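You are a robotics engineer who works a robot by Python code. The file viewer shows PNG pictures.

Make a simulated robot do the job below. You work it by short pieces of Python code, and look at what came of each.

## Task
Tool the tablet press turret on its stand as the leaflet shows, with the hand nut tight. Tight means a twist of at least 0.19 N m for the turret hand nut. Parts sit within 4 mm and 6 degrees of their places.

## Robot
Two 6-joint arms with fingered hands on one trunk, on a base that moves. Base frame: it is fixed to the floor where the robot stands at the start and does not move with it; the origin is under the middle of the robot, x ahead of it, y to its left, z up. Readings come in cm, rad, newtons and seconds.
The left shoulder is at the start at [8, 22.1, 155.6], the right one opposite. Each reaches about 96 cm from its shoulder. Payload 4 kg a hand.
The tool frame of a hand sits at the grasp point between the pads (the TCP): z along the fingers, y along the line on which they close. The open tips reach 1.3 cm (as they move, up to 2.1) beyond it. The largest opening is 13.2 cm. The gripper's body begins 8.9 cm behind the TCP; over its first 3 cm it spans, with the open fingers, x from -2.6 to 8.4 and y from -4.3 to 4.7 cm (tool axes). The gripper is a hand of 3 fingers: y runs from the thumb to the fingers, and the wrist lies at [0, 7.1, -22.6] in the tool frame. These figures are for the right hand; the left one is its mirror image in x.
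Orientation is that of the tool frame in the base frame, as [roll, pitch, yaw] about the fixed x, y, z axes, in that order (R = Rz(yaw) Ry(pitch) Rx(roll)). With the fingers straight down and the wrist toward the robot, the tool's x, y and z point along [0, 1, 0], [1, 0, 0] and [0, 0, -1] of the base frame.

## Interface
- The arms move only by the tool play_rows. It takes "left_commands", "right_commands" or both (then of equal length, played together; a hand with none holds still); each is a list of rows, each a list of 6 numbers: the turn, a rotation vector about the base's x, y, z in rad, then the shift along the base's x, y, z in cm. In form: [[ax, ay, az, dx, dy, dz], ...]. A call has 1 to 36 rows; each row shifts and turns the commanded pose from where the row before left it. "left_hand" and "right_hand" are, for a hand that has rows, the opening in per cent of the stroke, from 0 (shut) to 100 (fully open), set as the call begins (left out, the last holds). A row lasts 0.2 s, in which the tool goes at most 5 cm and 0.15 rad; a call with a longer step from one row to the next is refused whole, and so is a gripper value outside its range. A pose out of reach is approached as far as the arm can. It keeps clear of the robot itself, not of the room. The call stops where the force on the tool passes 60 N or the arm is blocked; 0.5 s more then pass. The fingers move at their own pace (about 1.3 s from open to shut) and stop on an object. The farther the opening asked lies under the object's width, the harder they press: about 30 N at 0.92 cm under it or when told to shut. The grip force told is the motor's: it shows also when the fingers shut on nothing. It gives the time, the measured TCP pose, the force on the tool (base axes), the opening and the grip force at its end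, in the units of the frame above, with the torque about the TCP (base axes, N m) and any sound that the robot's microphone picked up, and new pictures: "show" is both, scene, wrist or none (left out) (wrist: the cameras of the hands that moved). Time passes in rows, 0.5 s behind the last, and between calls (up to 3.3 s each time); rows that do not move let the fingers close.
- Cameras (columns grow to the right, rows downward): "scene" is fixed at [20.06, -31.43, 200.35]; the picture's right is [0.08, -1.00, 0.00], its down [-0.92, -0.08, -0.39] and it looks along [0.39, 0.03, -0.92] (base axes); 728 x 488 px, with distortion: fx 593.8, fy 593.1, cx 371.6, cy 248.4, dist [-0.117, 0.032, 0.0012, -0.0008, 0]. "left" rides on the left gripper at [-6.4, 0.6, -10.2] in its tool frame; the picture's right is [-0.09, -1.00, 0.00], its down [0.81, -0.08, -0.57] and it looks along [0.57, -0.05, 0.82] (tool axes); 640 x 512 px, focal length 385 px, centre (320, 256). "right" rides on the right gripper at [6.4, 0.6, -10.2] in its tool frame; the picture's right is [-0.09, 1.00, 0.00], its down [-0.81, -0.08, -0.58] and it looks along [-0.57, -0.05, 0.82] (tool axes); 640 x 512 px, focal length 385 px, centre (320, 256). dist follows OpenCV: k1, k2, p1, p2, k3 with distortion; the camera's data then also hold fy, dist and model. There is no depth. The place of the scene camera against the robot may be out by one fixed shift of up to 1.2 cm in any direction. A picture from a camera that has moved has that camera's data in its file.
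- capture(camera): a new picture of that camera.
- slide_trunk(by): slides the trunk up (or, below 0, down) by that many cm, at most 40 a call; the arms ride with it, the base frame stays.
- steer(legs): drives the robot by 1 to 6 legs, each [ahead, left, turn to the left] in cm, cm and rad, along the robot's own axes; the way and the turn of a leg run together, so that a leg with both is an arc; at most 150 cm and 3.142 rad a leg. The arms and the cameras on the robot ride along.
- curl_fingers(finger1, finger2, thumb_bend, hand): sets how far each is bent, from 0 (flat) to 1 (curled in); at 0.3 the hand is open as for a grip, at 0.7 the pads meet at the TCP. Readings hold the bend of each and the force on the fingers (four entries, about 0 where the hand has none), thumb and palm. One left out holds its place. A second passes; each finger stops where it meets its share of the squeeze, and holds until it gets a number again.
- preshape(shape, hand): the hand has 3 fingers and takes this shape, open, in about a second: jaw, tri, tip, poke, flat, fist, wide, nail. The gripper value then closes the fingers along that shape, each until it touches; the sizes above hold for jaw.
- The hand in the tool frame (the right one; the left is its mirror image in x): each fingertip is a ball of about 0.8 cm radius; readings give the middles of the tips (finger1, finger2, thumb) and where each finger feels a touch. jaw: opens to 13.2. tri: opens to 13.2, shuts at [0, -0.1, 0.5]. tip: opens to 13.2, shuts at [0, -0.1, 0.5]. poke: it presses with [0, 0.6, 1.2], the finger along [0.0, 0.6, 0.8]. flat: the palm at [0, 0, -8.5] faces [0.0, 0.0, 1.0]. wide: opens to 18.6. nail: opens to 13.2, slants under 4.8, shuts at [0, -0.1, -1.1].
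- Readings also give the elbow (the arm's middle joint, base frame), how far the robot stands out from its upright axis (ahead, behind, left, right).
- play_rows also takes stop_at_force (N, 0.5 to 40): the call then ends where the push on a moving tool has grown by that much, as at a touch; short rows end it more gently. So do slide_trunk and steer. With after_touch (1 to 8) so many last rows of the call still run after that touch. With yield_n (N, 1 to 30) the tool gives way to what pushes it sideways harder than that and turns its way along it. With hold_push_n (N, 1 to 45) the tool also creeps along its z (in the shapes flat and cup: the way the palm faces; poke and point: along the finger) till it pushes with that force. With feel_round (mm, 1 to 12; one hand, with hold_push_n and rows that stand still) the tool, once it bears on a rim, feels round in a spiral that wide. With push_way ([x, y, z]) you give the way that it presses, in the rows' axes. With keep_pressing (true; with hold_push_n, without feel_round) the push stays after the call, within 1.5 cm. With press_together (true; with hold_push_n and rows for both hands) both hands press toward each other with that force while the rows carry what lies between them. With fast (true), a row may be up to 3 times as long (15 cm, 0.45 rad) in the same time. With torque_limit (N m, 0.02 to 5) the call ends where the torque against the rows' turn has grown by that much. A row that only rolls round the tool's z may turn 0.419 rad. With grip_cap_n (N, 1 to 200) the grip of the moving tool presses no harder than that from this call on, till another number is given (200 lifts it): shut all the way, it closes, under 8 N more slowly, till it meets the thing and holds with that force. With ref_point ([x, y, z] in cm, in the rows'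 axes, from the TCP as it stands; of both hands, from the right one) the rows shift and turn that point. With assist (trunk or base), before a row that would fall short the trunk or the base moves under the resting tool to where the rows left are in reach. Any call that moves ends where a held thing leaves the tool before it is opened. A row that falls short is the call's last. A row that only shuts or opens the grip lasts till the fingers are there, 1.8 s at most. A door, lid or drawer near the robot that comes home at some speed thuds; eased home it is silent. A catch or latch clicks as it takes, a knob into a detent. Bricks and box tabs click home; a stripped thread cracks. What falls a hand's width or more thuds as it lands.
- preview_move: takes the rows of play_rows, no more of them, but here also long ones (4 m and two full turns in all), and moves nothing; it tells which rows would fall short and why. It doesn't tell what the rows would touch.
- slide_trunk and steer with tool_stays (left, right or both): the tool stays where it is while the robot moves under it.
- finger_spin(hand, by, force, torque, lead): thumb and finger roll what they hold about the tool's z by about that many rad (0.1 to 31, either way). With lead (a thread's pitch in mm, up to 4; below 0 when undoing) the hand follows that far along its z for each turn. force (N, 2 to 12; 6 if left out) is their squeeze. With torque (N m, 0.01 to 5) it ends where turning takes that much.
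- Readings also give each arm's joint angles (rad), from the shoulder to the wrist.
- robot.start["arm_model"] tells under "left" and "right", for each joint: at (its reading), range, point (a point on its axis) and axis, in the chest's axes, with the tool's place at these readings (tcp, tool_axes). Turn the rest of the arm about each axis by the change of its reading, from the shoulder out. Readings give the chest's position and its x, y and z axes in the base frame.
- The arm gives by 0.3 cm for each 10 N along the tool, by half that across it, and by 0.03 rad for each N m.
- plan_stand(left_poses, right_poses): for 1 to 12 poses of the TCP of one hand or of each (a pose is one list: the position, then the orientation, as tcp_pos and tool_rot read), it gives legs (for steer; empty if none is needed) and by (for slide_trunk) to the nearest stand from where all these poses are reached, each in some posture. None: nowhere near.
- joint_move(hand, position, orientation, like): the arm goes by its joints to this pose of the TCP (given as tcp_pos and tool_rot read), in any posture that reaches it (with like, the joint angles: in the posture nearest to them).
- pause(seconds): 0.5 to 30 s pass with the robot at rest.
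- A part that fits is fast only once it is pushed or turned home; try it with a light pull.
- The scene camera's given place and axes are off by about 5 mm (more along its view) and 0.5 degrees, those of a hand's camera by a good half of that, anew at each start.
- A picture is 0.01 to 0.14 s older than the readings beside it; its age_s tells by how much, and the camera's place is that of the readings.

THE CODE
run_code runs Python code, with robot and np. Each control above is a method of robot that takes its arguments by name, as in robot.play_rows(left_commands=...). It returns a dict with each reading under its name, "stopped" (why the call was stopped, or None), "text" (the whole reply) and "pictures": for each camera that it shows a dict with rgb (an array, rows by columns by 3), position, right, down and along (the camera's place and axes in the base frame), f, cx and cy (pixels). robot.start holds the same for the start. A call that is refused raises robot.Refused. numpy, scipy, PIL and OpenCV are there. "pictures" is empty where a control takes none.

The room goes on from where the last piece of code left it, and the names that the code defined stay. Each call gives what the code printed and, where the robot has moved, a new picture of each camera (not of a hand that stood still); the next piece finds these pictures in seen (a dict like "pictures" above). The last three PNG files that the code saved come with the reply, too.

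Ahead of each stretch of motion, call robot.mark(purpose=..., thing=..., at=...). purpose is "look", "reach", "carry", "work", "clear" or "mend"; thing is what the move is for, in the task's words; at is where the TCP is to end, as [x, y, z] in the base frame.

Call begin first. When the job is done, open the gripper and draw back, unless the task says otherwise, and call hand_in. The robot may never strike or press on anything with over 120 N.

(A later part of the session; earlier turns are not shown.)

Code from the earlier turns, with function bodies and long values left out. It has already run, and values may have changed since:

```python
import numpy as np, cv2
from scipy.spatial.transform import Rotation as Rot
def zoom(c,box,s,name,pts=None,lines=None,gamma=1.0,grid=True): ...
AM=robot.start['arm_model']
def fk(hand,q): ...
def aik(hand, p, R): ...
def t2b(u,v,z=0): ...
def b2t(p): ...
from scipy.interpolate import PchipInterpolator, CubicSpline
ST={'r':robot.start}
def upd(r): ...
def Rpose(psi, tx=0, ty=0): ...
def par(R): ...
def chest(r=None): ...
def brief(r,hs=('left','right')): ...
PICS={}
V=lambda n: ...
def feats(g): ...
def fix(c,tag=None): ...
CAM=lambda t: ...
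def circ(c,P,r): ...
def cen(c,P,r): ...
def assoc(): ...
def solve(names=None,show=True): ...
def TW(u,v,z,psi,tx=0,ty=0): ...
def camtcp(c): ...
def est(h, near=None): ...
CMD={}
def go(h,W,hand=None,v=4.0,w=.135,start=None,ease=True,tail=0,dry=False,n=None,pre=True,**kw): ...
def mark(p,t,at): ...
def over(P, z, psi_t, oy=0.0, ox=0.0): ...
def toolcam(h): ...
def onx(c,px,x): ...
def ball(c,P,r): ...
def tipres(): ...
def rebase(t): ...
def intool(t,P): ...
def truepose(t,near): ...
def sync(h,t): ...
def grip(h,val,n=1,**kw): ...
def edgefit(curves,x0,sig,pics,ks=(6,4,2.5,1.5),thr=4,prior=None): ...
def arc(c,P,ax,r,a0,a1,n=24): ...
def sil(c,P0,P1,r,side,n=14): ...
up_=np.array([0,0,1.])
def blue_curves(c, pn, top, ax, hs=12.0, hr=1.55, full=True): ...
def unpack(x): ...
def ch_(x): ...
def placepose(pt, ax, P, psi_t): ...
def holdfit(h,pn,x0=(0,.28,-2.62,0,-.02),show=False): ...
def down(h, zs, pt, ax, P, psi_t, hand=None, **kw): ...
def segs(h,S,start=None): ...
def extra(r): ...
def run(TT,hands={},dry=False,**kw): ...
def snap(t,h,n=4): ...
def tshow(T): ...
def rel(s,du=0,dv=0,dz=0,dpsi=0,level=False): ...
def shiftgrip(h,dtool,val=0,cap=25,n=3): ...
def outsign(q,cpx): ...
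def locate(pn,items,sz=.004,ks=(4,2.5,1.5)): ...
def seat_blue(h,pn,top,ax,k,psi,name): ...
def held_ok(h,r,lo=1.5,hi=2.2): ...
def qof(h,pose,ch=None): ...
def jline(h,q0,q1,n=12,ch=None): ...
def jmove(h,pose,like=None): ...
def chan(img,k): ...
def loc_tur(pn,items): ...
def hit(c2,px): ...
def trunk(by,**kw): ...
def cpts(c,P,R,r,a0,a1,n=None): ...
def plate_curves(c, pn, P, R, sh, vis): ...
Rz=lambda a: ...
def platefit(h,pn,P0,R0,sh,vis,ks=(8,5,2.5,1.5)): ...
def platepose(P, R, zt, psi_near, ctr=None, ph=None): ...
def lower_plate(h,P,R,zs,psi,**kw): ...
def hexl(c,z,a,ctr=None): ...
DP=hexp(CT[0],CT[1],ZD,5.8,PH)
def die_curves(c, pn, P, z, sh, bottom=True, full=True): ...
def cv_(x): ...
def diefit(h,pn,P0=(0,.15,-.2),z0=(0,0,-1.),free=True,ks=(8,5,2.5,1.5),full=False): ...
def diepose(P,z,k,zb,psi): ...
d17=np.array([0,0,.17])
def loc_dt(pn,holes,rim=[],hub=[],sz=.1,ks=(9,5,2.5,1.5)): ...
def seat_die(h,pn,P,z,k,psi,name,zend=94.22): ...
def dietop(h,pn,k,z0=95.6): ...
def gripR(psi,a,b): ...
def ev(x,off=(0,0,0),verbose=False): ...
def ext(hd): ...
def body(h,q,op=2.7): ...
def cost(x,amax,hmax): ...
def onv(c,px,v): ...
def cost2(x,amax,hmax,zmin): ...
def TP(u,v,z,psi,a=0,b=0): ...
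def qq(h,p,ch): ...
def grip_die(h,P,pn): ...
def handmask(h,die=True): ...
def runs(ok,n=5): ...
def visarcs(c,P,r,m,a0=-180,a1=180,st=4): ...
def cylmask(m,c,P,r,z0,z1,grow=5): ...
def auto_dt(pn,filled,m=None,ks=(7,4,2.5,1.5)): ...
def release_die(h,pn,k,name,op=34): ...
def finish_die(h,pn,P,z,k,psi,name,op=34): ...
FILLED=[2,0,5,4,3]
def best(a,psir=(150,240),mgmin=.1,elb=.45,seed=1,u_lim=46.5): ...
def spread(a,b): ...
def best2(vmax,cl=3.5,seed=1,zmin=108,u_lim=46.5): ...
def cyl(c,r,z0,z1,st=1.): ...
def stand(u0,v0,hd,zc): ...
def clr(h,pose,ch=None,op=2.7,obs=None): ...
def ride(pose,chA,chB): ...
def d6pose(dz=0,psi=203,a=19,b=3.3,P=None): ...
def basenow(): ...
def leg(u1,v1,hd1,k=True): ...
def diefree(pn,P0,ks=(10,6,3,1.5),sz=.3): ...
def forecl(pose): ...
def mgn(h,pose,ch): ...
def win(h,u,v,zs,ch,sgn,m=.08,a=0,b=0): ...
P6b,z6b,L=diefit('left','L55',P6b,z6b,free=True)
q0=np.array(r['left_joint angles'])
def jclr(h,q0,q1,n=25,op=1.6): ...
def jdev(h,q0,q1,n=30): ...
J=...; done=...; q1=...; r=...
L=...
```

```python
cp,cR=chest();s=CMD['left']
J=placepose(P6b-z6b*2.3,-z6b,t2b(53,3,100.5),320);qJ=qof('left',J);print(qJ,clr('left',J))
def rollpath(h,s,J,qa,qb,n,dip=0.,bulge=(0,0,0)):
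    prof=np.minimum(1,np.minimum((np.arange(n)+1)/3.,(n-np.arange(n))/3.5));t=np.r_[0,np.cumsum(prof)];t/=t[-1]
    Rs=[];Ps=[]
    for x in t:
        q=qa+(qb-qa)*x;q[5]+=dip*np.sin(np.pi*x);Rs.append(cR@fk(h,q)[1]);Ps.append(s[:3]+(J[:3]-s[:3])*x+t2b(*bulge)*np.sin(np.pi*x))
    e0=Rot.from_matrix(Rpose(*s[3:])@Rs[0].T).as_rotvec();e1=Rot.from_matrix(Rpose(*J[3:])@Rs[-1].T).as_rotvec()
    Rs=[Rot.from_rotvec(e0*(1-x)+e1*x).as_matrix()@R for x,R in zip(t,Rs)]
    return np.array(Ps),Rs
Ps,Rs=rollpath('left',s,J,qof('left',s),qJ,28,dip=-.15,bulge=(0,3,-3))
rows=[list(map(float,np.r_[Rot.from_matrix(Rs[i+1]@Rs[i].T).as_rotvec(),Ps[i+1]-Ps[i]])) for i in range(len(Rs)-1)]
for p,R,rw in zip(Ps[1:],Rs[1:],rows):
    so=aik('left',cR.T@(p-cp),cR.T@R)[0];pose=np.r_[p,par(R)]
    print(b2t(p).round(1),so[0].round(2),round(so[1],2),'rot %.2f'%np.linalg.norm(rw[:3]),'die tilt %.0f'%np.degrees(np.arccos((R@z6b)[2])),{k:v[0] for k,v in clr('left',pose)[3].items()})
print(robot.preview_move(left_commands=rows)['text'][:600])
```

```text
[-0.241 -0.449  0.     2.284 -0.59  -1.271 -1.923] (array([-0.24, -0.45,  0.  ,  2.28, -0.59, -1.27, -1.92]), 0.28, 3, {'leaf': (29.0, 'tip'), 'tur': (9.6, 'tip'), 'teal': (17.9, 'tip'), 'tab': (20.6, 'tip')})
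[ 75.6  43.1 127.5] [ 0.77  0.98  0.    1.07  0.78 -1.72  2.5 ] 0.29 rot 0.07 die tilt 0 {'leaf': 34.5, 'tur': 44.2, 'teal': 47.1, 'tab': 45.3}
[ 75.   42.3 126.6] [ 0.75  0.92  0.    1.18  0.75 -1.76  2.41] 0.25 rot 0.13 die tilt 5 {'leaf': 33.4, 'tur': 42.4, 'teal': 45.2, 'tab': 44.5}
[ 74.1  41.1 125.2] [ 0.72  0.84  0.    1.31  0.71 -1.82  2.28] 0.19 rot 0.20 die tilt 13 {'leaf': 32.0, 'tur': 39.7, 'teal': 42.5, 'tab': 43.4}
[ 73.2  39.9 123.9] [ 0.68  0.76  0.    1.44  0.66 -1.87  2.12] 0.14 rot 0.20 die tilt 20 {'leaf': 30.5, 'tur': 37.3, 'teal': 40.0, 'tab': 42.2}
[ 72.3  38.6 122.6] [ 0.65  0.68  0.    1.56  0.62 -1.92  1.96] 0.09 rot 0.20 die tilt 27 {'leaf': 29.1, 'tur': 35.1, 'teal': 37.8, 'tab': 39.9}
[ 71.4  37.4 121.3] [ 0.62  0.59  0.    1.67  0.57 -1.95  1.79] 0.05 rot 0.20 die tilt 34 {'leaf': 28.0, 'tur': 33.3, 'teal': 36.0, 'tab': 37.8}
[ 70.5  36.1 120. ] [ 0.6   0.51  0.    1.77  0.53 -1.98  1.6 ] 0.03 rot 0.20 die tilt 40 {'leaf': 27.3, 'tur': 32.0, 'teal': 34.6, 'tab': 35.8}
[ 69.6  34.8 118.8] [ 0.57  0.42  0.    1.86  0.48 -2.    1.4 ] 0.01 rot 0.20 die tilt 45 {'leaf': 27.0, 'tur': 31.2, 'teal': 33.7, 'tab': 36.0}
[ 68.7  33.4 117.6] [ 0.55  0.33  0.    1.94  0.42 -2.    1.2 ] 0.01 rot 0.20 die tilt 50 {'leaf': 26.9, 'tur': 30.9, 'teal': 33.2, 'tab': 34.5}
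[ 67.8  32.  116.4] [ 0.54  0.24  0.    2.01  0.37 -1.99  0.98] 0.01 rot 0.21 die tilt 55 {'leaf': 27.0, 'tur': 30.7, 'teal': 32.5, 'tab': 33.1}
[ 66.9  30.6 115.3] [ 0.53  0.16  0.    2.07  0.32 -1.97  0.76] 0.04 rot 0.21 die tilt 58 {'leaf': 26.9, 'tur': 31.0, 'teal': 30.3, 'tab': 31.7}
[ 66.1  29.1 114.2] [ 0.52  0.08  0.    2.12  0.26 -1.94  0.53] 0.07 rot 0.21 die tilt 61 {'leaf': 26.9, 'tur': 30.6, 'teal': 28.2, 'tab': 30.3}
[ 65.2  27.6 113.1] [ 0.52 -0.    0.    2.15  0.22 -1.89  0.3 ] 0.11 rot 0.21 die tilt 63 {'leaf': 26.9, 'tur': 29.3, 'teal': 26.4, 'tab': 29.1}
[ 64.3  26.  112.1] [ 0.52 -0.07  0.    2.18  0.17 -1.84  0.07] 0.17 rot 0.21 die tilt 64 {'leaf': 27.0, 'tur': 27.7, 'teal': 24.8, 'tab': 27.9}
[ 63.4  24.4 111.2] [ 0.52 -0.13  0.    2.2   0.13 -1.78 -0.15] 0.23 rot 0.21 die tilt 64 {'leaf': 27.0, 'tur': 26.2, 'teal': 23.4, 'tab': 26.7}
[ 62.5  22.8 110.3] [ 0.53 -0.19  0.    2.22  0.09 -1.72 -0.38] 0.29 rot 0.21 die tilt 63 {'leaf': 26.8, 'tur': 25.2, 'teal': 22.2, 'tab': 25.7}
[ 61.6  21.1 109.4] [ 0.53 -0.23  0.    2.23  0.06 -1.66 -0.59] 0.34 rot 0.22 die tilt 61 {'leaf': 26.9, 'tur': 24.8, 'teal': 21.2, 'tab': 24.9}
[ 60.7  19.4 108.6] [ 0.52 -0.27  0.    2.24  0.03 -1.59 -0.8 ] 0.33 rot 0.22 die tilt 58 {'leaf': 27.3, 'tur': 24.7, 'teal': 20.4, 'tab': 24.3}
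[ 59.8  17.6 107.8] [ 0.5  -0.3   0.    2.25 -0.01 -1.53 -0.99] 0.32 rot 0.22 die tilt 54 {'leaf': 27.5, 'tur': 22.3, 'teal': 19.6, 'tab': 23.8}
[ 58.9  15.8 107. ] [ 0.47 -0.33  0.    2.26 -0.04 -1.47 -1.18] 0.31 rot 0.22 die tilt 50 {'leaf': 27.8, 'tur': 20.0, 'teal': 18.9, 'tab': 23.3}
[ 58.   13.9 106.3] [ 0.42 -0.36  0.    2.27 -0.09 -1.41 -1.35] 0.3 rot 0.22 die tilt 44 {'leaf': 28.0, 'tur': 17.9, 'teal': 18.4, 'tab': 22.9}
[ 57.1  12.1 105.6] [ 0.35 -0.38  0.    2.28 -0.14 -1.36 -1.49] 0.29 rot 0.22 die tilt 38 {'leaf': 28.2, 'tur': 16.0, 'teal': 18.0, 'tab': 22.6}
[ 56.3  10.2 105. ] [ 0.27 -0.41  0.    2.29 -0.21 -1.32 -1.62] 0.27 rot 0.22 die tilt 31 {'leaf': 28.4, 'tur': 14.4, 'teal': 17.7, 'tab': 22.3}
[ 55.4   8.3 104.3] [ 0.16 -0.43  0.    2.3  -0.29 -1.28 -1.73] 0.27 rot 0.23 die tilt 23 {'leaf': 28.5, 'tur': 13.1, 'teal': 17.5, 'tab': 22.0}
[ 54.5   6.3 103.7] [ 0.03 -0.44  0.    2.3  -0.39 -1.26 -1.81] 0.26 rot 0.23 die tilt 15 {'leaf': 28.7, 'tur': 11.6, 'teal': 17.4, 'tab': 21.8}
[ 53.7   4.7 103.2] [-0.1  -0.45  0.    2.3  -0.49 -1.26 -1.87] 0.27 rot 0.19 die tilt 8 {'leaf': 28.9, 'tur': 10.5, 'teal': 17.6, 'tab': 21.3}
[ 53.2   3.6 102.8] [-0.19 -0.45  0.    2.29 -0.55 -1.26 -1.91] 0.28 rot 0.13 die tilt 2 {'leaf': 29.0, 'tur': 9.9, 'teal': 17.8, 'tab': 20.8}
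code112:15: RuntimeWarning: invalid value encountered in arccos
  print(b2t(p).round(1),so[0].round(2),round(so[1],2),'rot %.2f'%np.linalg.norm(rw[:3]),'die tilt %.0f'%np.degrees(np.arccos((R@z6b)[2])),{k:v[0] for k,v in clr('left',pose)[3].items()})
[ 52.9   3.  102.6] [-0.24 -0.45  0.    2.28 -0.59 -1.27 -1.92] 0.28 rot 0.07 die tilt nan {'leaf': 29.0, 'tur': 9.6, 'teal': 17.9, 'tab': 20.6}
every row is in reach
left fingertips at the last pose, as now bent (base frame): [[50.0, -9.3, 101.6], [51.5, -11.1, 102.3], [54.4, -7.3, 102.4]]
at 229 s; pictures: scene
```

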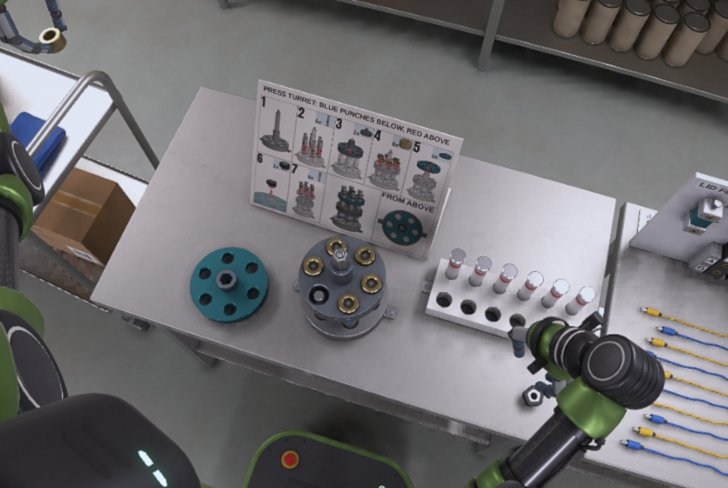

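```python
from scipy.ndimage import gaussian_filter1d, maximum_filter1d
n=30
prof=np.minimum(1,np.minimum((np.arange(n)+1)/4.,(n-np.arange(n))/3.5));t=np.r_[0,np.cumsum(prof)];t/=t[-1]
a0=b2t(s[:3]);a1=b2t(J[:3])
f=PchipInterpolator([0,.16,.32,.5,.75,1],[a0,[71,38,112],[66,31,101],[61,24,97.5],[56,13,99],a1])
Ps=np.array([t2b(*f(x)) for x in t])
RJ=Rpose(*J[3:]);R0=Rpose(*s[3:]);tot=np.radians(-300)
e=Rot.from_matrix(R0@(Rz(-tot)@RJ).T).as_rotvec();print(e)
Rb=[Rz(tot*x)@Rot.from_rotvec(e*(1-x)).as_matrix()@Rz(-tot)@RJ for x in t]
sh=cp+cR@np.array(AM['left']['point'][1]);tl=[]
def tilt(p,R,a): d=p-sh;d[2]=0;d/=np.linalg.norm(d);return Rot.from_rotvec(np.cross(d,up_)*a).as_matrix()@R
for p,R in zip(Ps,Rb):
    for a in np.radians(np.arange(0,70,1.)):
        so=aik('left',cR.T@(p-cp),cR.T@tilt(p,R,a))[0]
        if so[0][5]>-1.87: break
    tl.append(a)
print(np.degrees(tl).round(0))
tl=gaussian_filter1d(maximum_filter1d(np.array(tl),3),1.5);tl-=tl[0]*(1-t)**6+tl[-1]*t**6
Rs=[tilt(p,R,a) for p,R,a in zip(Ps,Rb,tl)]
rows=[list(map(float,np.r_[Rot.from_matrix(Rs[i+1]@Rs[i].T).as_rotvec(),Ps[i+1]-Ps[i]])) for i in range(len(Rs)-1)]
for p,R,rw in zip(Ps[1:],Rs[1:],rows):
    so=aik('left',cR.T@(p-cp),cR.T@R)[0];pose=np.r_[p,par(R)]
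    print(b2t(p).round(1),so[0].round(2),round(so[1],2),'rot %.2f step %.1f'%(np.linalg.norm(rw[:3]),np.linalg.norm(rw[3:])),'tilt %.0f'%np.degrees(np.arccos(min(1,(R@z6b)[2]))),{k:v[0] for k,v in clr('left',pose)[3].items()})
print(robot.preview_move(left_commands=rows)['text'][:600])
```

```text
[-0.049  0.024 -0.005]
[ 0.  0.  0.  0.  0. 18. 29. 36. 40. 41. 43. 44. 44. 43. 42. 41. 39. 37. 34. 31. 26. 20. 12.  3.  0.  0.  0.  0.  0.  0.  0.]
[ 75.6  43.2 126.9] [ 0.78  0.99  0.    1.02  0.81 -1.71  2.49] 0.3 rot 0.05 step 1.1 tilt 2 {'leaf': 34.2, 'tur': 44.7, 'teal': 47.6, 'tab': 44.6}
[ 75.   42.7 124.8] [ 0.78  0.94  0.    1.05  0.83 -1.73  2.39] 0.28 rot 0.11 step 2.2 tilt 2 {'leaf': 32.8, 'tur': 43.6, 'teal': 46.2, 'tab': 42.5}
[ 74.2  41.8 121.8] [ 0.78  0.86  0.    1.13  0.87 -1.76  2.22] 0.25 rot 0.17 step 3.2 tilt 6 {'leaf': 30.8, 'tur': 41.6, 'teal': 43.6, 'tab': 39.5}
[ 73.1  40.5 118.1] [ 0.77  0.74  0.    1.25  0.88 -1.79  2.  ] 0.21 rot 0.24 step 4.1 tilt 14 {'leaf': 28.6, 'tur': 38.9, 'teal': 40.3, 'tab': 35.9}
[ 72.   39.2 114.7] [ 0.75  0.62  0.    1.38  0.85 -1.82  1.76] 0.19 rot 0.25 step 3.9 tilt 23 {'leaf': 26.7, 'tur': 36.5, 'teal': 37.2, 'tab': 32.5}
[ 70.8  37.8 111.6] [ 0.73  0.5   0.    1.48  0.79 -1.84  1.53] 0.17 rot 0.23 step 3.6 tilt 30 {'leaf': 25.2, 'tur': 34.6, 'teal': 33.1, 'tab': 29.6}
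[ 69.7  36.3 108.5] [ 0.7   0.41  0.    1.55  0.7  -1.85  1.33] 0.16 rot 0.21 step 3.6 tilt 35 {'leaf': 23.8, 'tur': 33.3, 'teal': 28.9, 'tab': 26.6}
[ 68.5  34.6 105.6] [ 0.66  0.33  0.    1.6   0.6  -1.85  1.15] 0.15 rot 0.20 step 3.6 tilt 39 {'leaf': 22.6, 'tur': 32.1, 'teal': 24.9, 'tab': 23.3}
[ 67.4  32.9 103.1] [ 0.61  0.26  0.    1.63  0.48 -1.85  0.99] 0.15 rot 0.19 step 3.2 tilt 41 {'leaf': 21.8, 'tur': 29.5, 'teal': 21.3, 'tab': 20.4}
[ 66.2  31.3 101.3] [ 0.55  0.19  0.    1.67  0.35 -1.86  0.85] 0.15 rot 0.19 step 2.7 tilt 42 {'leaf': 21.5, 'tur': 27.0, 'teal': 18.4, 'tab': 18.3}
[ 65.1  29.8 100.1] [ 0.5   0.14  0.    1.7   0.23 -1.86  0.72] 0.14 rot 0.19 step 2.2 tilt 43 {'leaf': 21.5, 'tur': 25.2, 'teal': 16.4, 'tab': 16.8}
[64.1 28.4 99.1] [ 0.44  0.09  0.    1.73  0.09 -1.86  0.6 ] 0.15 rot 0.19 step 2.0 tilt 43 {'leaf': 21.7, 'tur': 23.9, 'teal': 14.7, 'tab': 15.6}
[63.  27.  98.3] [ 0.37  0.04  0.    1.76 -0.03 -1.85  0.49] 0.15 rot 0.19 step 1.9 tilt 43 {'leaf': 21.9, 'tur': 21.4, 'teal': 13.3, 'tab': 14.7}
[62.  25.6 97.7] [ 0.31 -0.01  0.    1.78 -0.16 -1.84  0.39] 0.16 rot 0.19 step 1.8 tilt 43 {'leaf': 21.2, 'tur': 18.4, 'teal': 12.2, 'tab': 14.1}
[61.1 24.2 97.5] [ 0.24 -0.06  0.    1.8  -0.28 -1.84  0.28] 0.17 rot 0.19 step 1.7 tilt 42 {'leaf': 20.8, 'tur': 16.0, 'teal': 11.6, 'tab': 13.9}
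[60.2 22.6 97.5] [ 0.17 -0.1   0.    1.83 -0.39 -1.84  0.18] 0.17 rot 0.19 step 1.8 tilt 41 {'leaf': 20.7, 'tur': 14.2, 'teal': 11.5, 'tab': 14.1}
[59.4 21.  97.7] [ 0.1  -0.14  0.    1.86 -0.5  -1.83  0.06] 0.17 rot 0.19 step 1.8 tilt 39 {'leaf': 21.0, 'tur': 12.9, 'teal': 11.4, 'tab': 14.5}
[58.6 19.4 97.9] [ 0.03 -0.18  0.    1.88 -0.6  -1.83 -0.05] 0.18 rot 0.19 step 1.8 tilt 37 {'leaf': 21.5, 'tur': 12.4, 'teal': 11.5, 'tab': 14.9}
[57.9 17.7 98.1] [-0.03 -0.22  0.    1.91 -0.68 -1.82 -0.19] 0.19 rot 0.19 step 1.8 tilt 34 {'leaf': 22.3, 'tur': 12.5, 'teal': 11.7, 'tab': 15.5}
[57.2 16.1 98.4] [-0.09 -0.25  0.    1.94 -0.76 -1.81 -0.34] 0.2 rot 0.20 step 1.8 tilt 30 {'leaf': 23.1, 'tur': 13.2, 'teal': 12.1, 'tab': 16.1}
[56.5 14.4 98.7] [-0.14 -0.28  0.    1.97 -0.81 -1.8  -0.52] 0.21 rot 0.21 step 1.8 tilt 25 {'leaf': 23.9, 'tur': 12.7, 'teal': 12.5, 'tab': 16.8}
[56.  12.9 99. ] [-0.17 -0.29  0.    2.01 -0.85 -1.78 -0.73] 0.22 rot 0.22 step 1.7 tilt 19 {'leaf': 24.5, 'tur': 11.4, 'teal': 12.7, 'tab': 17.1}
[55.4 11.3 99.4] [-0.2  -0.3   0.    2.04 -0.87 -1.76 -0.95] 0.25 rot 0.22 step 1.7 tilt 13 {'leaf': 25.2, 'tur': 10.5, 'teal': 13.3, 'tab': 17.3}
[54.9  9.8 99.8] [-0.21 -0.31  0.    2.08 -0.86 -1.72 -1.16] 0.29 rot 0.22 step 1.7 tilt 7 {'leaf': 26.2, 'tur': 10.1, 'teal': 14.1, 'tab': 17.7}
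[ 54.4   8.3 100.3] [-0.23 -0.33  0.    2.12 -0.83 -1.65 -1.34] 0.36 rot 0.20 step 1.6 tilt 3 {'leaf': 27.3, 'tur': 9.6, 'teal': 14.6, 'tab': 18.2}
[ 54.    6.9 100.9] [-0.24 -0.36  0.    2.17 -0.79 -1.56 -1.5 ] 0.4 rot 0.20 step 1.6 tilt 1 {'leaf': 28.6, 'tur': 9.2, 'teal': 15.3, 'tab': 18.8}
[ 53.5   5.4 101.5] [-0.25 -0.4   0.    2.21 -0.73 -1.46 -1.64] 0.35 rot 0.19 step 1.6 tilt 0 {'leaf': 28.8, 'tur': 9.1, 'teal': 16.1, 'tab': 19.4}
[ 53.2   4.2 102.1] [-0.25 -0.43  0.    2.25 -0.67 -1.36 -1.78] 0.31 rot 0.16 step 1.4 tilt 0 {'leaf': 28.9, 'tur': 9.3, 'teal': 17.0, 'tab': 20.0}
[ 53.    3.4 102.4] [-0.25 -0.44  0.    2.27 -0.62 -1.3  -1.87] 0.29 rot 0.11 step 0.9 tilt 0 {'leaf': 29.0, 'tur': 9.5, 'teal': 17.6, 'tab': 20.4}
[ 52.9   3.  102.6] [-0.24 -0.45  0.    2.28 -0.59 -1.27 -1.92] 0.28 rot 0.05 step 0.5 tilt 0 {'leaf': 29.0, 'tur': 9.6, 'teal': 17.9, 'tab': 20.6}
every row is in reach
left fingertips at the last pose, as now bent (base frame): [[50.0, -9.3, 101.6], [51.4, -11.0, 102.3], [54.4, -7.3, 102.4]]
at 229 s; pictures: scene
```

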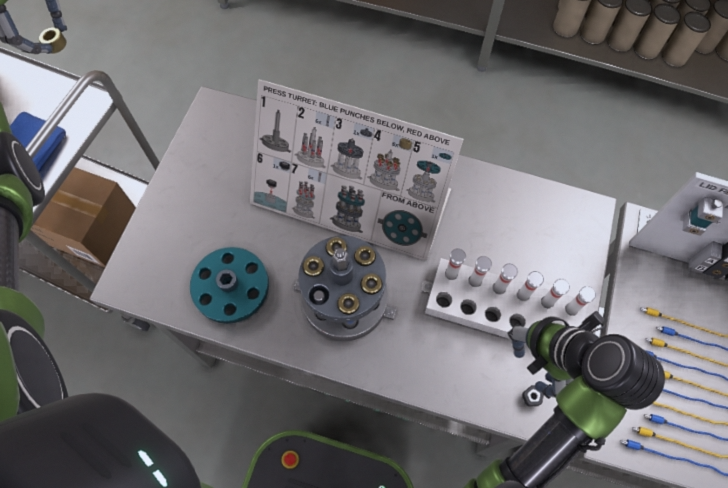

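```python
J=placepose(P6b-z6b*2.3,-z6b,t2b(55.9,-4.2,97.6),320);a1=b2t(J[:3])
n=32
prof=np.minimum(1,np.minimum((np.arange(n)+1)/4.,(n-np.arange(n))/3.5));t=np.r_[0,np.cumsum(prof)];t/=t[-1]
f=PchipInterpolator([0,.16,.32,.5,.75,.9,1],[a0,[71,38,113],[66,31,103],[61,23.5,100],[56.5,10.5,100],[55.2,1.5,100],a1])
Ps=np.array([t2b(*f(x)) for x in t]);RJ=Rpose(*J[3:])
Rb=[Rz(tot*x)@Rot.from_rotvec(e*(1-x)).as_matrix()@Rz(-tot)@RJ for x in t];tl=[]
for p,R in zip(Ps,Rb):
    for a in np.radians(np.arange(0,70,1.)):
        if aik('left',cR.T@(p-cp),cR.T@tilt(p,R,a))[0][0][5]>-1.87: break
    tl.append(a)
tl=gaussian_filter1d(maximum_filter1d(np.array(tl),3),1.5);tl-=tl[0]*(1-t)**6+tl[-1]*t**6
Rs=[tilt(p,R,a) for p,R,a in zip(Ps,Rb,tl)]
rows=[list(map(float,np.r_[Rot.from_matrix(Rs[i+1]@Rs[i].T).as_rotvec(),Ps[i+1]-Ps[i]])) for i in range(len(Rs)-1)]
C=[clr('left',np.r_[p,par(R)],op=1.6) for p,R in zip(Ps,Rs)]
print('margin',min(c[1] for c in C),'tilt',np.degrees(tl.max()),'tur',[c[3]['tur'][0] for c in C[-12:]],'leaf',min(c[3]['leaf'][0] for c in C),'teal',min(c[3]['teal'][0] for c in C),'rot',max(np.linalg.norm(x[:3]) for x in rows))
pv=robot.preview_move(left_commands=rows)['text'];print(pv[:200])
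assert pv.startswith('every row') and min(c[1] for c in C)>.08 and min(c[3]['tur'][0] for c in C)>1.8
mark('carry','die 6',J)
r=upd(robot.play_rows(left_commands=rows,fast=True));brief(r,('left',));extra(r);print(r['left_finger forces'])
e_=est('left',J[3]);print('est-cmd',(e_-J).round(2));CMD['left']=J.copy() if not r['stopped'] else e_
snap('L56','left');P6c,z6c,L=diefit('left','L56',P6b,z6b,free=True)
zoom(PICS['L56'],(160,80,480,336),3,'a.png',gamma=.7,lines=L)
```

```text
margin 0.14 tilt 46.72681623841847 tur [12.7, 13.0, 11.4, 10.0, 8.8, 7.7, 6.5, 5.4, 4.6, 4.1, 3.9, 3.8] leaf 22.2 teal 13.3 rot 0.23847778843399164
every row is in reach
left fingertips at the last pose, as now bent (base frame): [[51.2, -16.9, 98.7], [52.6, -18.7, 99.4], [55.6, -14.9, 99.5]]
t 236.2 stopped None chest [10.3, -20.29, 154.09]
left [ 53.63 -16.35  99.81] par [-52.79  -9.93 -12.91] F [0.0, -0.3, -2.2] M [0.0, -0.01, -0.01] open 2.89 grip 10.1 q [-0.473, -0.316, 0.0, 2.107, -0.702, -1.37, -1.707]
[5.5, 4.6, 0.1, 0.0, 9.2, 0.0]
est-cmd [-0.01  0.05  0.2   0.02  0.16 -0.17]
left die in tool [ 0.058  0.026 -0.133] axis [ 0.264 -0.045 -0.963] sd [0.012 0.006 0.021 0.004 0.006] [(0.91, 0.24), (0.94, 0.08), (1.0, 0.26), (1.0, 0.17)]
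at 236 s; pictures: scene, left, a.png
```

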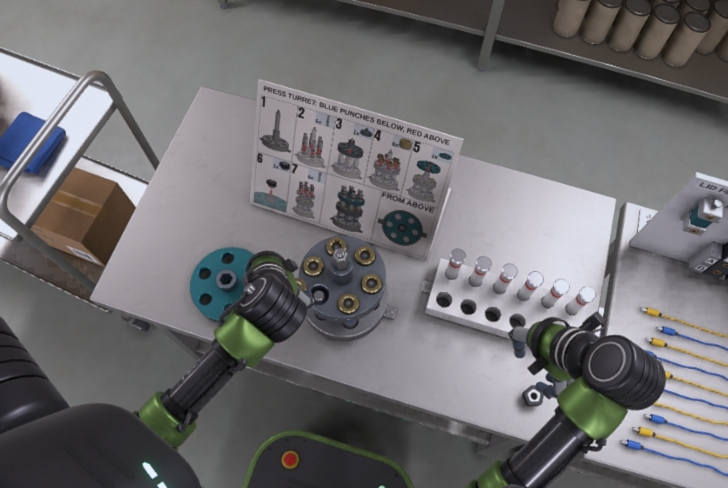

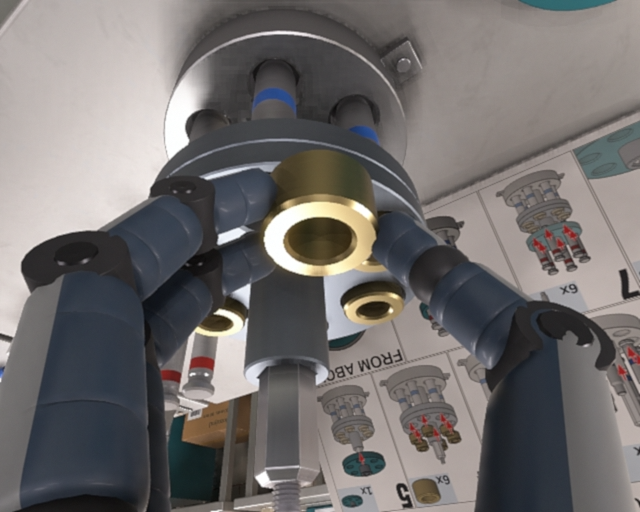

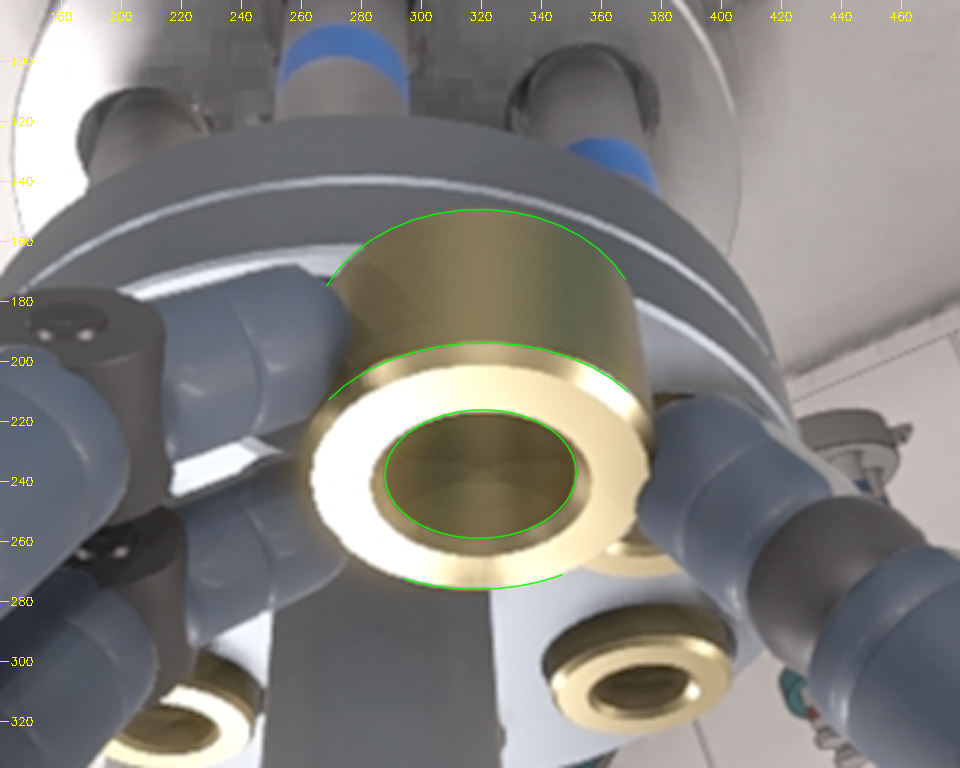

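```python
g=diepose(P6c,z6c,1,95.8,320)
T=segs('left',[([rel(g,-.2,.6,.8),g],1.7)])
print([clr('left',t,op=1.6)[3]['tur'] for t in T])
mark('carry','die 6',g)
r=run({'left':T})
snap('L57','left')
La=auto_dt('L57',FILLED)
P6d,z6d,L=diefit('left','L57',P6c,z6c,free=True)
c=CAM('L57');print(truepose('L57',g[3])-g)
Ld_=[arc(c,np.r_[DP[k][:2],95.5],up_,1.0,-180,180,30) for k in FILLED]
zoom(PICS['L57'],(100,60,540,460),2.5,'a.png',gamma=.7,lines=L+La+Ld_)
```

```text
[(3.8, 'tip'), (3.6, 'tip'), (2.8, 'tip'), (1.9, 'tip'), (1.4, 'tip')]
left 4 rows; margin 0.48 joint 3 row 1/4, max dq 0.04, min elbow 1.98
t 238.4 stopped None chest [10.3, -20.29, 154.09]
left [ 54.36 -20.2   97.88] par [-52.93 -10.38 -11.18] F [0.1, 0.0, -1.2] M [0.0, 0.0, -0.02] open 2.95 grip 9.3 q [-0.536, -0.227, 0.0, 1.99, -0.698, -1.403, -1.655]
   left cmd [ 54.27 -20.32  97.96 307.2  -10.51 -11.2 ] est-cmd [ 0.01  0.1  -0.06 -0.14  0.22  0.15]
locate [ 0.058  0.005 -0.093] [(0.84, 0.8), (0.88, 0.88), (0.88, 0.42), (1.0, 0.22), (1.0, 0.6), (0.88, 0.27)]
left die in tool [ 0.039  0.02  -0.156] axis [ 0.244 -0.053 -0.968] sd [0.011 0.006 0.02  0.004 0.006] [(0.95, 0.17), (1.0, 0.14), (1.0, 0.24), (1.0, 0.21)]
[ 0.073  0.107 -0.15  -0.14   0.222  0.151]
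at 238 s; pictures: scene, left, a.png
```

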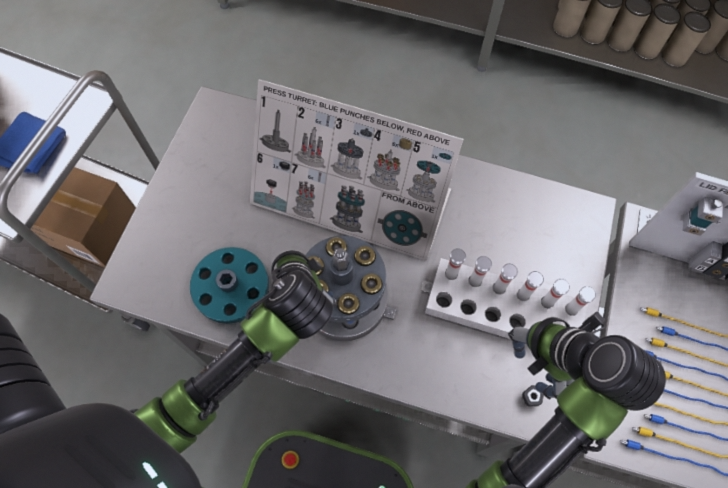

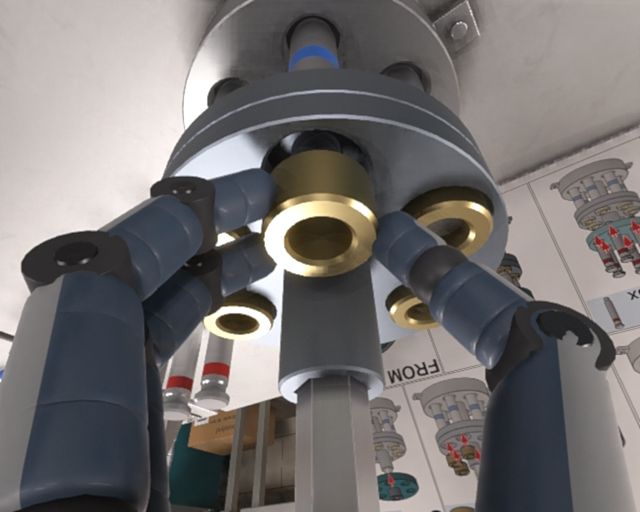

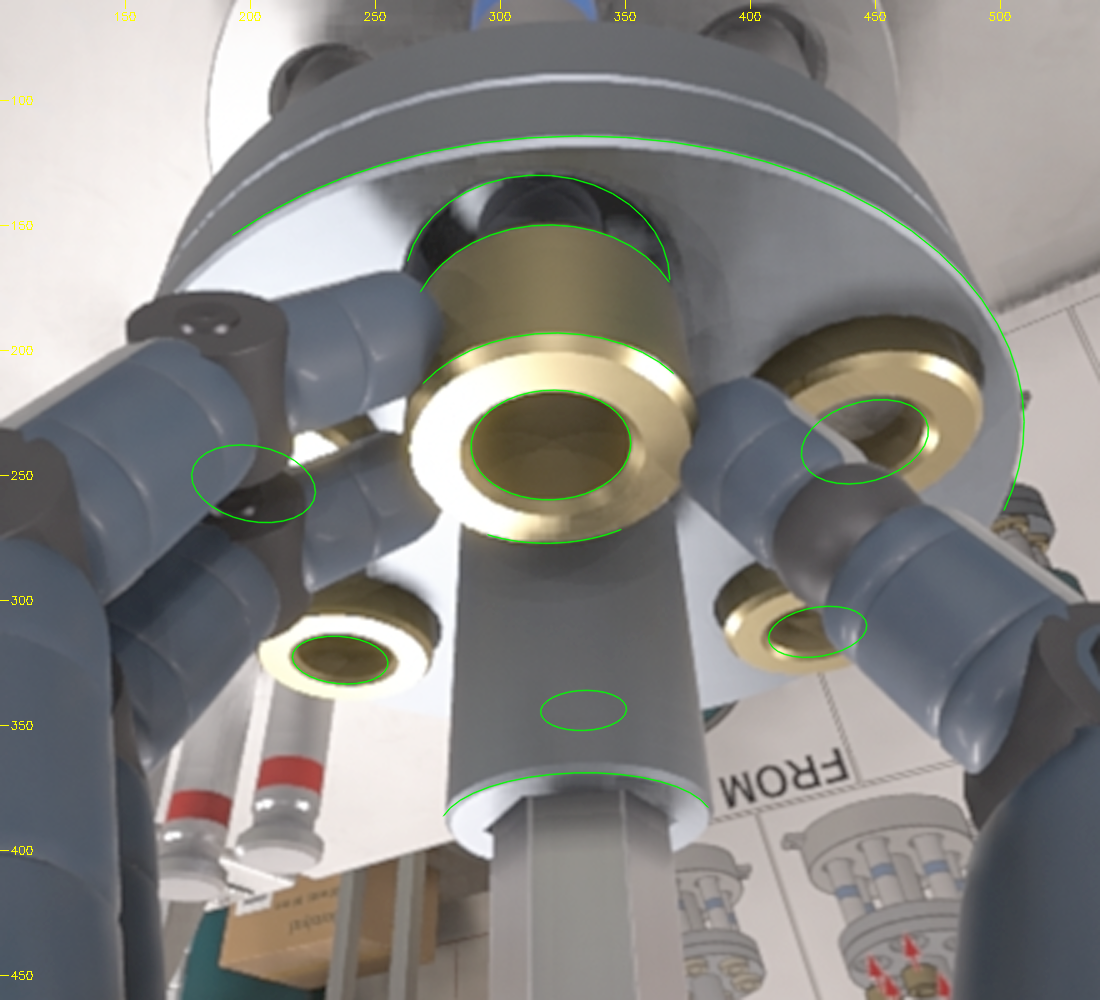

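```python
Pm=P6d;zm=z6d+.25*(z6c-z6d)*0;zm/=np.linalg.norm(zm)
for t_ in ST['r']['left_fingertips']: print('tip above bottom',round(2.3+(np.array(t_)-Pm)@zm,2))
sync('left','L57');pt=Pm-zm*2.3;s=CMD['left'];print('bottom now',s[:3]+Rpose(*s[3:])@pt,DP[1])
mark('carry','die 6',placepose(pt,-zm,np.r_[DP[1][:2],94.42],320))
r=down('left',[95.45,95.2,94.98,94.8,94.65,94.52,94.4],pt,-zm,DP[1],320,stop_at_force=5)
print(r['left_finger forces'])
snap('L58','left');La=auto_dt('L58',FILLED);P6e,z6e,L=diefit('left','L58',P6d,z6d,free=True)
e_=truepose('L58',CMD['left'][3]);R_=Rpose(*e_[3:]);print('bottom',e_[:3]+R_@(P6e-2.3*z6e),'axis',R_@z6e)
zoom(PICS['L58'],(200,90,440,300),4,'a.png',gamma=.6)
```

```text
tip above bottom 1.25
tip above bottom 1.79
tip above bottom 1.96
sync [ 0.07  0.11 -0.15 -0.14  0.22  0.15]
bottom now [ 54.327 -20.258  95.668] [ 54.256 -20.347  94.85 ]
margin 0.59 joint 5 row 1/7, max dq 0.02, min elbow 1.93
t 240.2 stopped None chest [10.29, -20.28, 154.09]
left [ 54.31 -20.27  96.67] par [-52.6   -9.27 -11.09] F [-0.5, 0.6, -0.4] M [-0.03, 0.0, -0.01] open 2.95 grip 10.1 q [-0.548, -0.218, 0.0, 1.946, -0.717, -1.4, -1.627]
  est-cmd [-0.06  0.11  0.14  0.24  0.02 -0.16] point at [ 54.202 -20.242  94.543]
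[6.4, 4.9, 0.0, 0.1, 9.7, 0.1]
locate [-0.082  0.042 -0.053] [(1.0, 0.36), (1.0, 0.26), (1.0, 0.12), (1.0, 0.13), (0.82, 0.2)]
left die in tool [ 0.002  0.019 -0.226] axis [ 0.264 -0.056 -0.963] sd [0.016 0.006 0.028 0.004 0.007] [(0.98, 0.24), (1.0, 0.04), (1.0, 0.27), (0.88, 0.64)]
bottom [ 54.053 -20.127  94.549] axis [ 0.014 -0.016  1.   ]
at 240 s; pictures: scene, left, a.png
```

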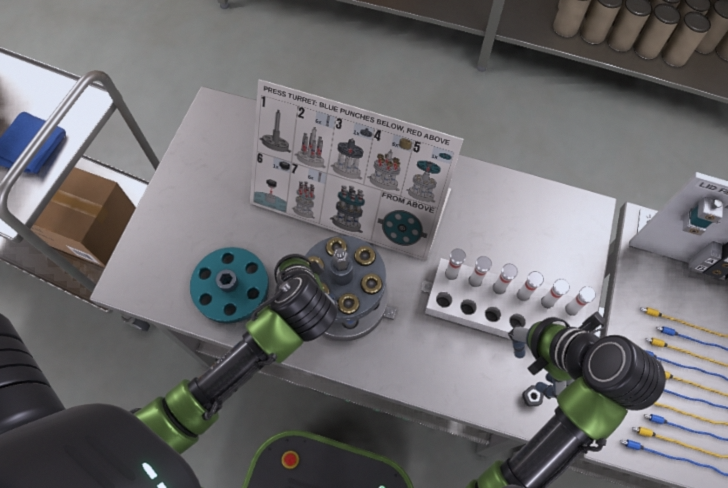

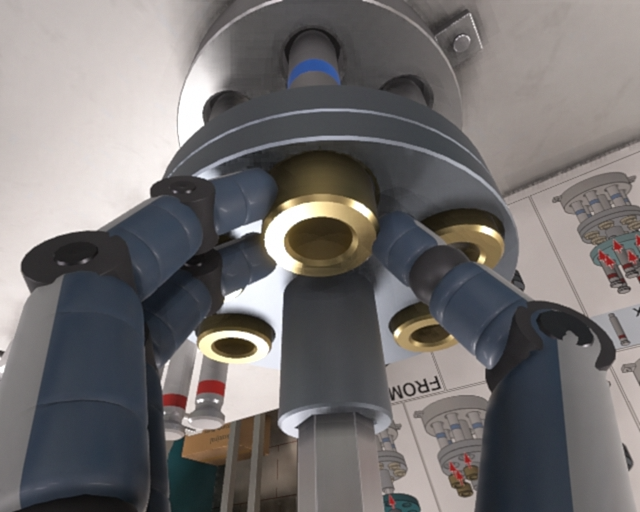

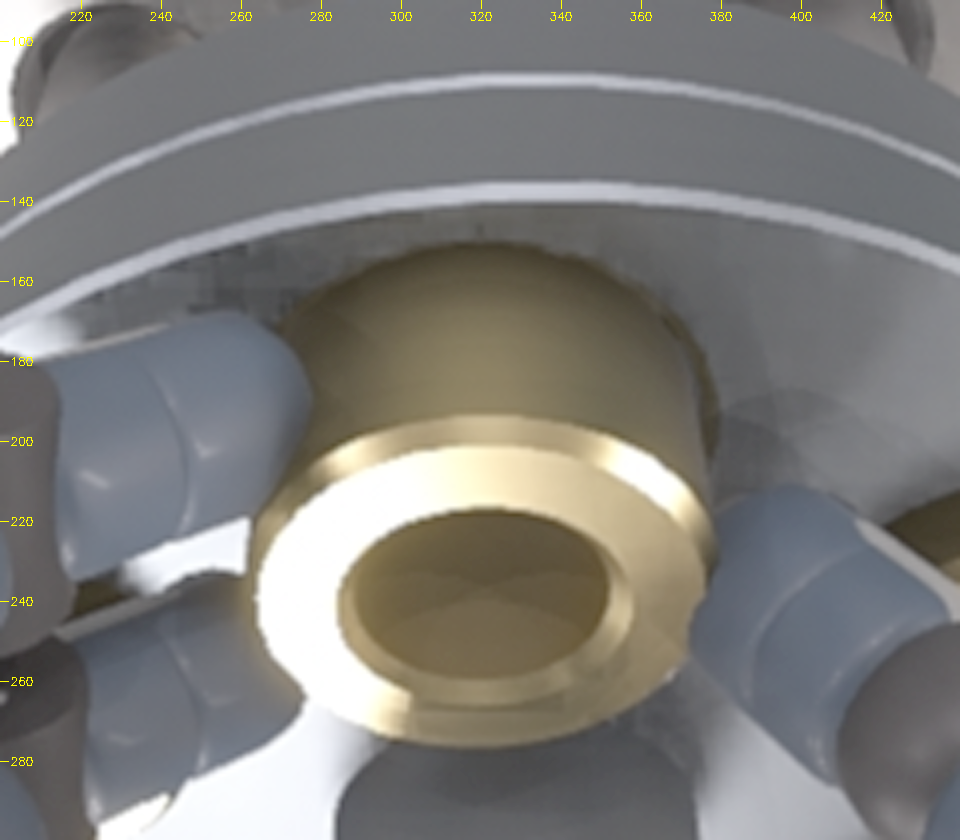

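```python
c=CAM('L58')
for t_ in ST['r']['left_fingertips']:
    w=np.array(t_)-P6e;print(t_,'below top',-(w@z6e).round(2),'radial',np.linalg.norm(w-(w@z6e)*z6e).round(2))
Lp=[arc(c,DP[1],up_,2.1,-110,110,40),arc(c,DP[1]-d17,up_,1.93,-110,110,40)]
zoom(PICS['L58'],(240,120,400,260),7,'a.png',gamma=.55,lines=Lp+La)
zoom(PICS['L58'],(240,120,400,260),7,'b.png',gamma=.55)
print(ST['r']['text'].split('right_tcp')[0])
```

```text
[-1.18, 2.26, 0.51] below top 1.15 radial 2.38
[1.15, 2.24, 0.53] below top 0.55 radial 2.55
[0.02, -2.38, 0.32] below top 0.39 radial 2.43
clock: 240.2
left_tcp_pos: [54.31, -20.27, 96.67]
left_tool_rot: [-3.085, -0.246, -0.925]
left_wrist_force: [-0.5, 0.6, -0.4]
left_wrist_torque: [-0.03, 0.0, -0.01]
left_opening: 2.95
left_grip_force: 10.1
left_shape: jaw
left_bend: [0.61, 0.62, 0.61]
left_finger forces: [6.4, 4.9, 0.0, 0.1, 9.7, 0.1]
left_fingertips: [[-1.18, 2.26, 0.51], [1.15, 2.24, 0.53], [0.02, -2.38, 0.32]]
left_touch: [[-1.02, 1.77, 0.66], [0.88, 1.66, 0.32], [-0.02, -1.83, 0.34]]
left_joint angles: [-0.548, -0.218, 0.0, 1.946, -0.717, -1.4, -1.627]
left_elbow: [19.6, 2.94, 116.72]
at 240 s; pictures: a.png, b.png
```

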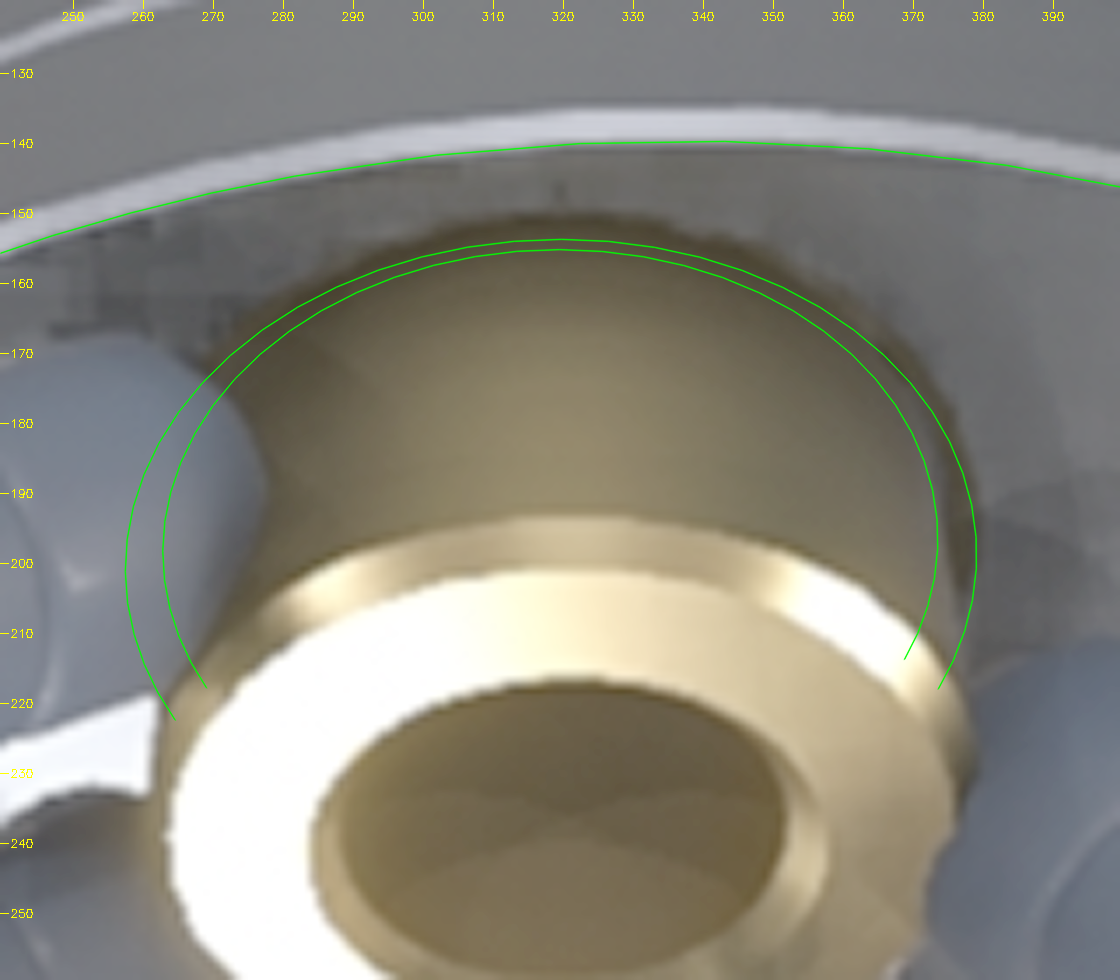

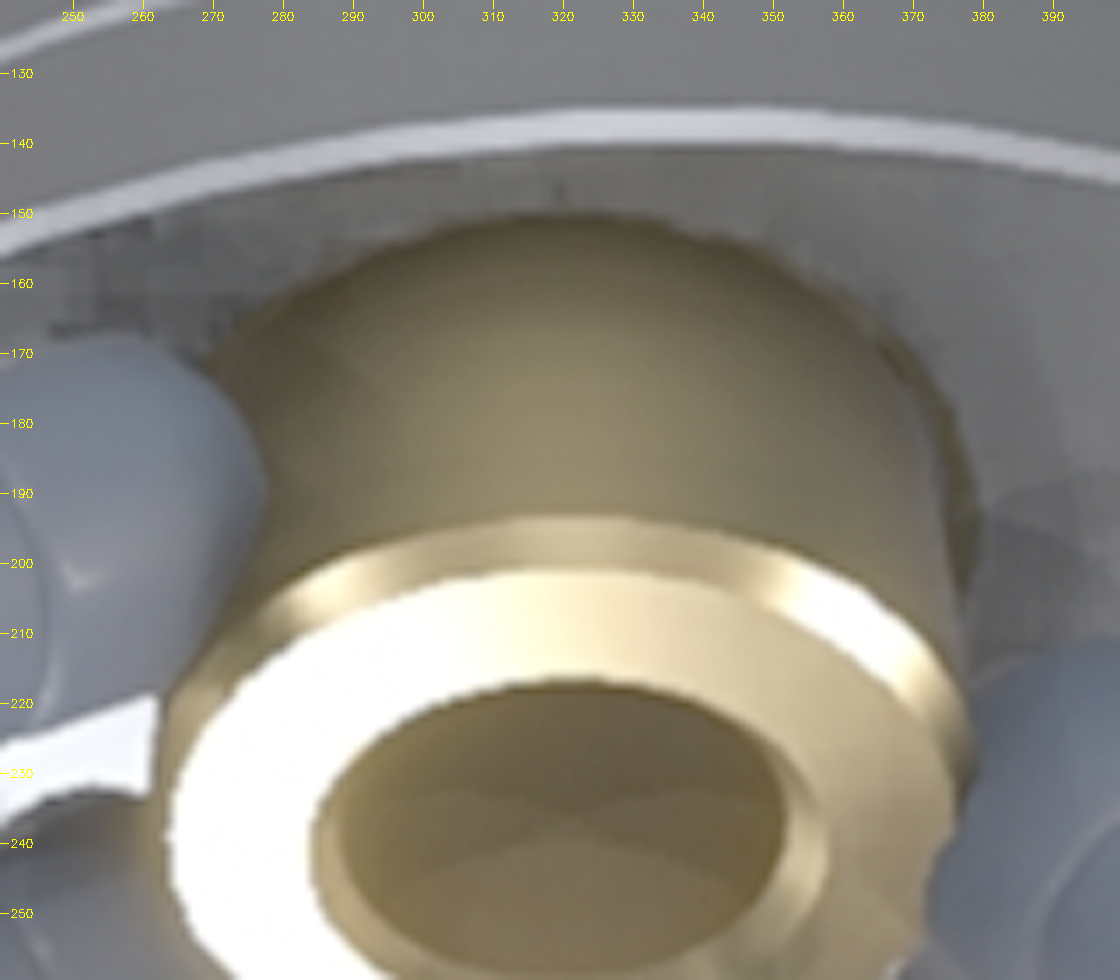

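```python
ok=release_die('left','L59',1,'die 6',op=33);print(ok)
```

```text
t 241.6 stopped None chest [10.29, -20.29, 154.09]
left [ 54.34 -20.26  96.7 ] par [-52.43  -9.23 -11.04] F [1.5, 0.1, 1.7] M [-0.03, 0.05, 0.0] open 4.32 grip 0.0 q [-0.548, -0.218, 0.0, 1.946, -0.716, -1.4, -1.628]
  tips [[-1.18, 2.9, 0.49], [1.18, 2.92, 0.51], [-0.02, -3.15, 0.52]] ff [2.2, 0.0, 0.0, 0.0, 0.0, 0.1]
die top [-0.003  0.079 95.572] [0.01  0.01  0.014] [(0.91, 0.78), (1.0, 0.31), (1.0, 0.72), (0.83, 0.58)]
True
at 242 s; pictures: scene, left, a.png
```

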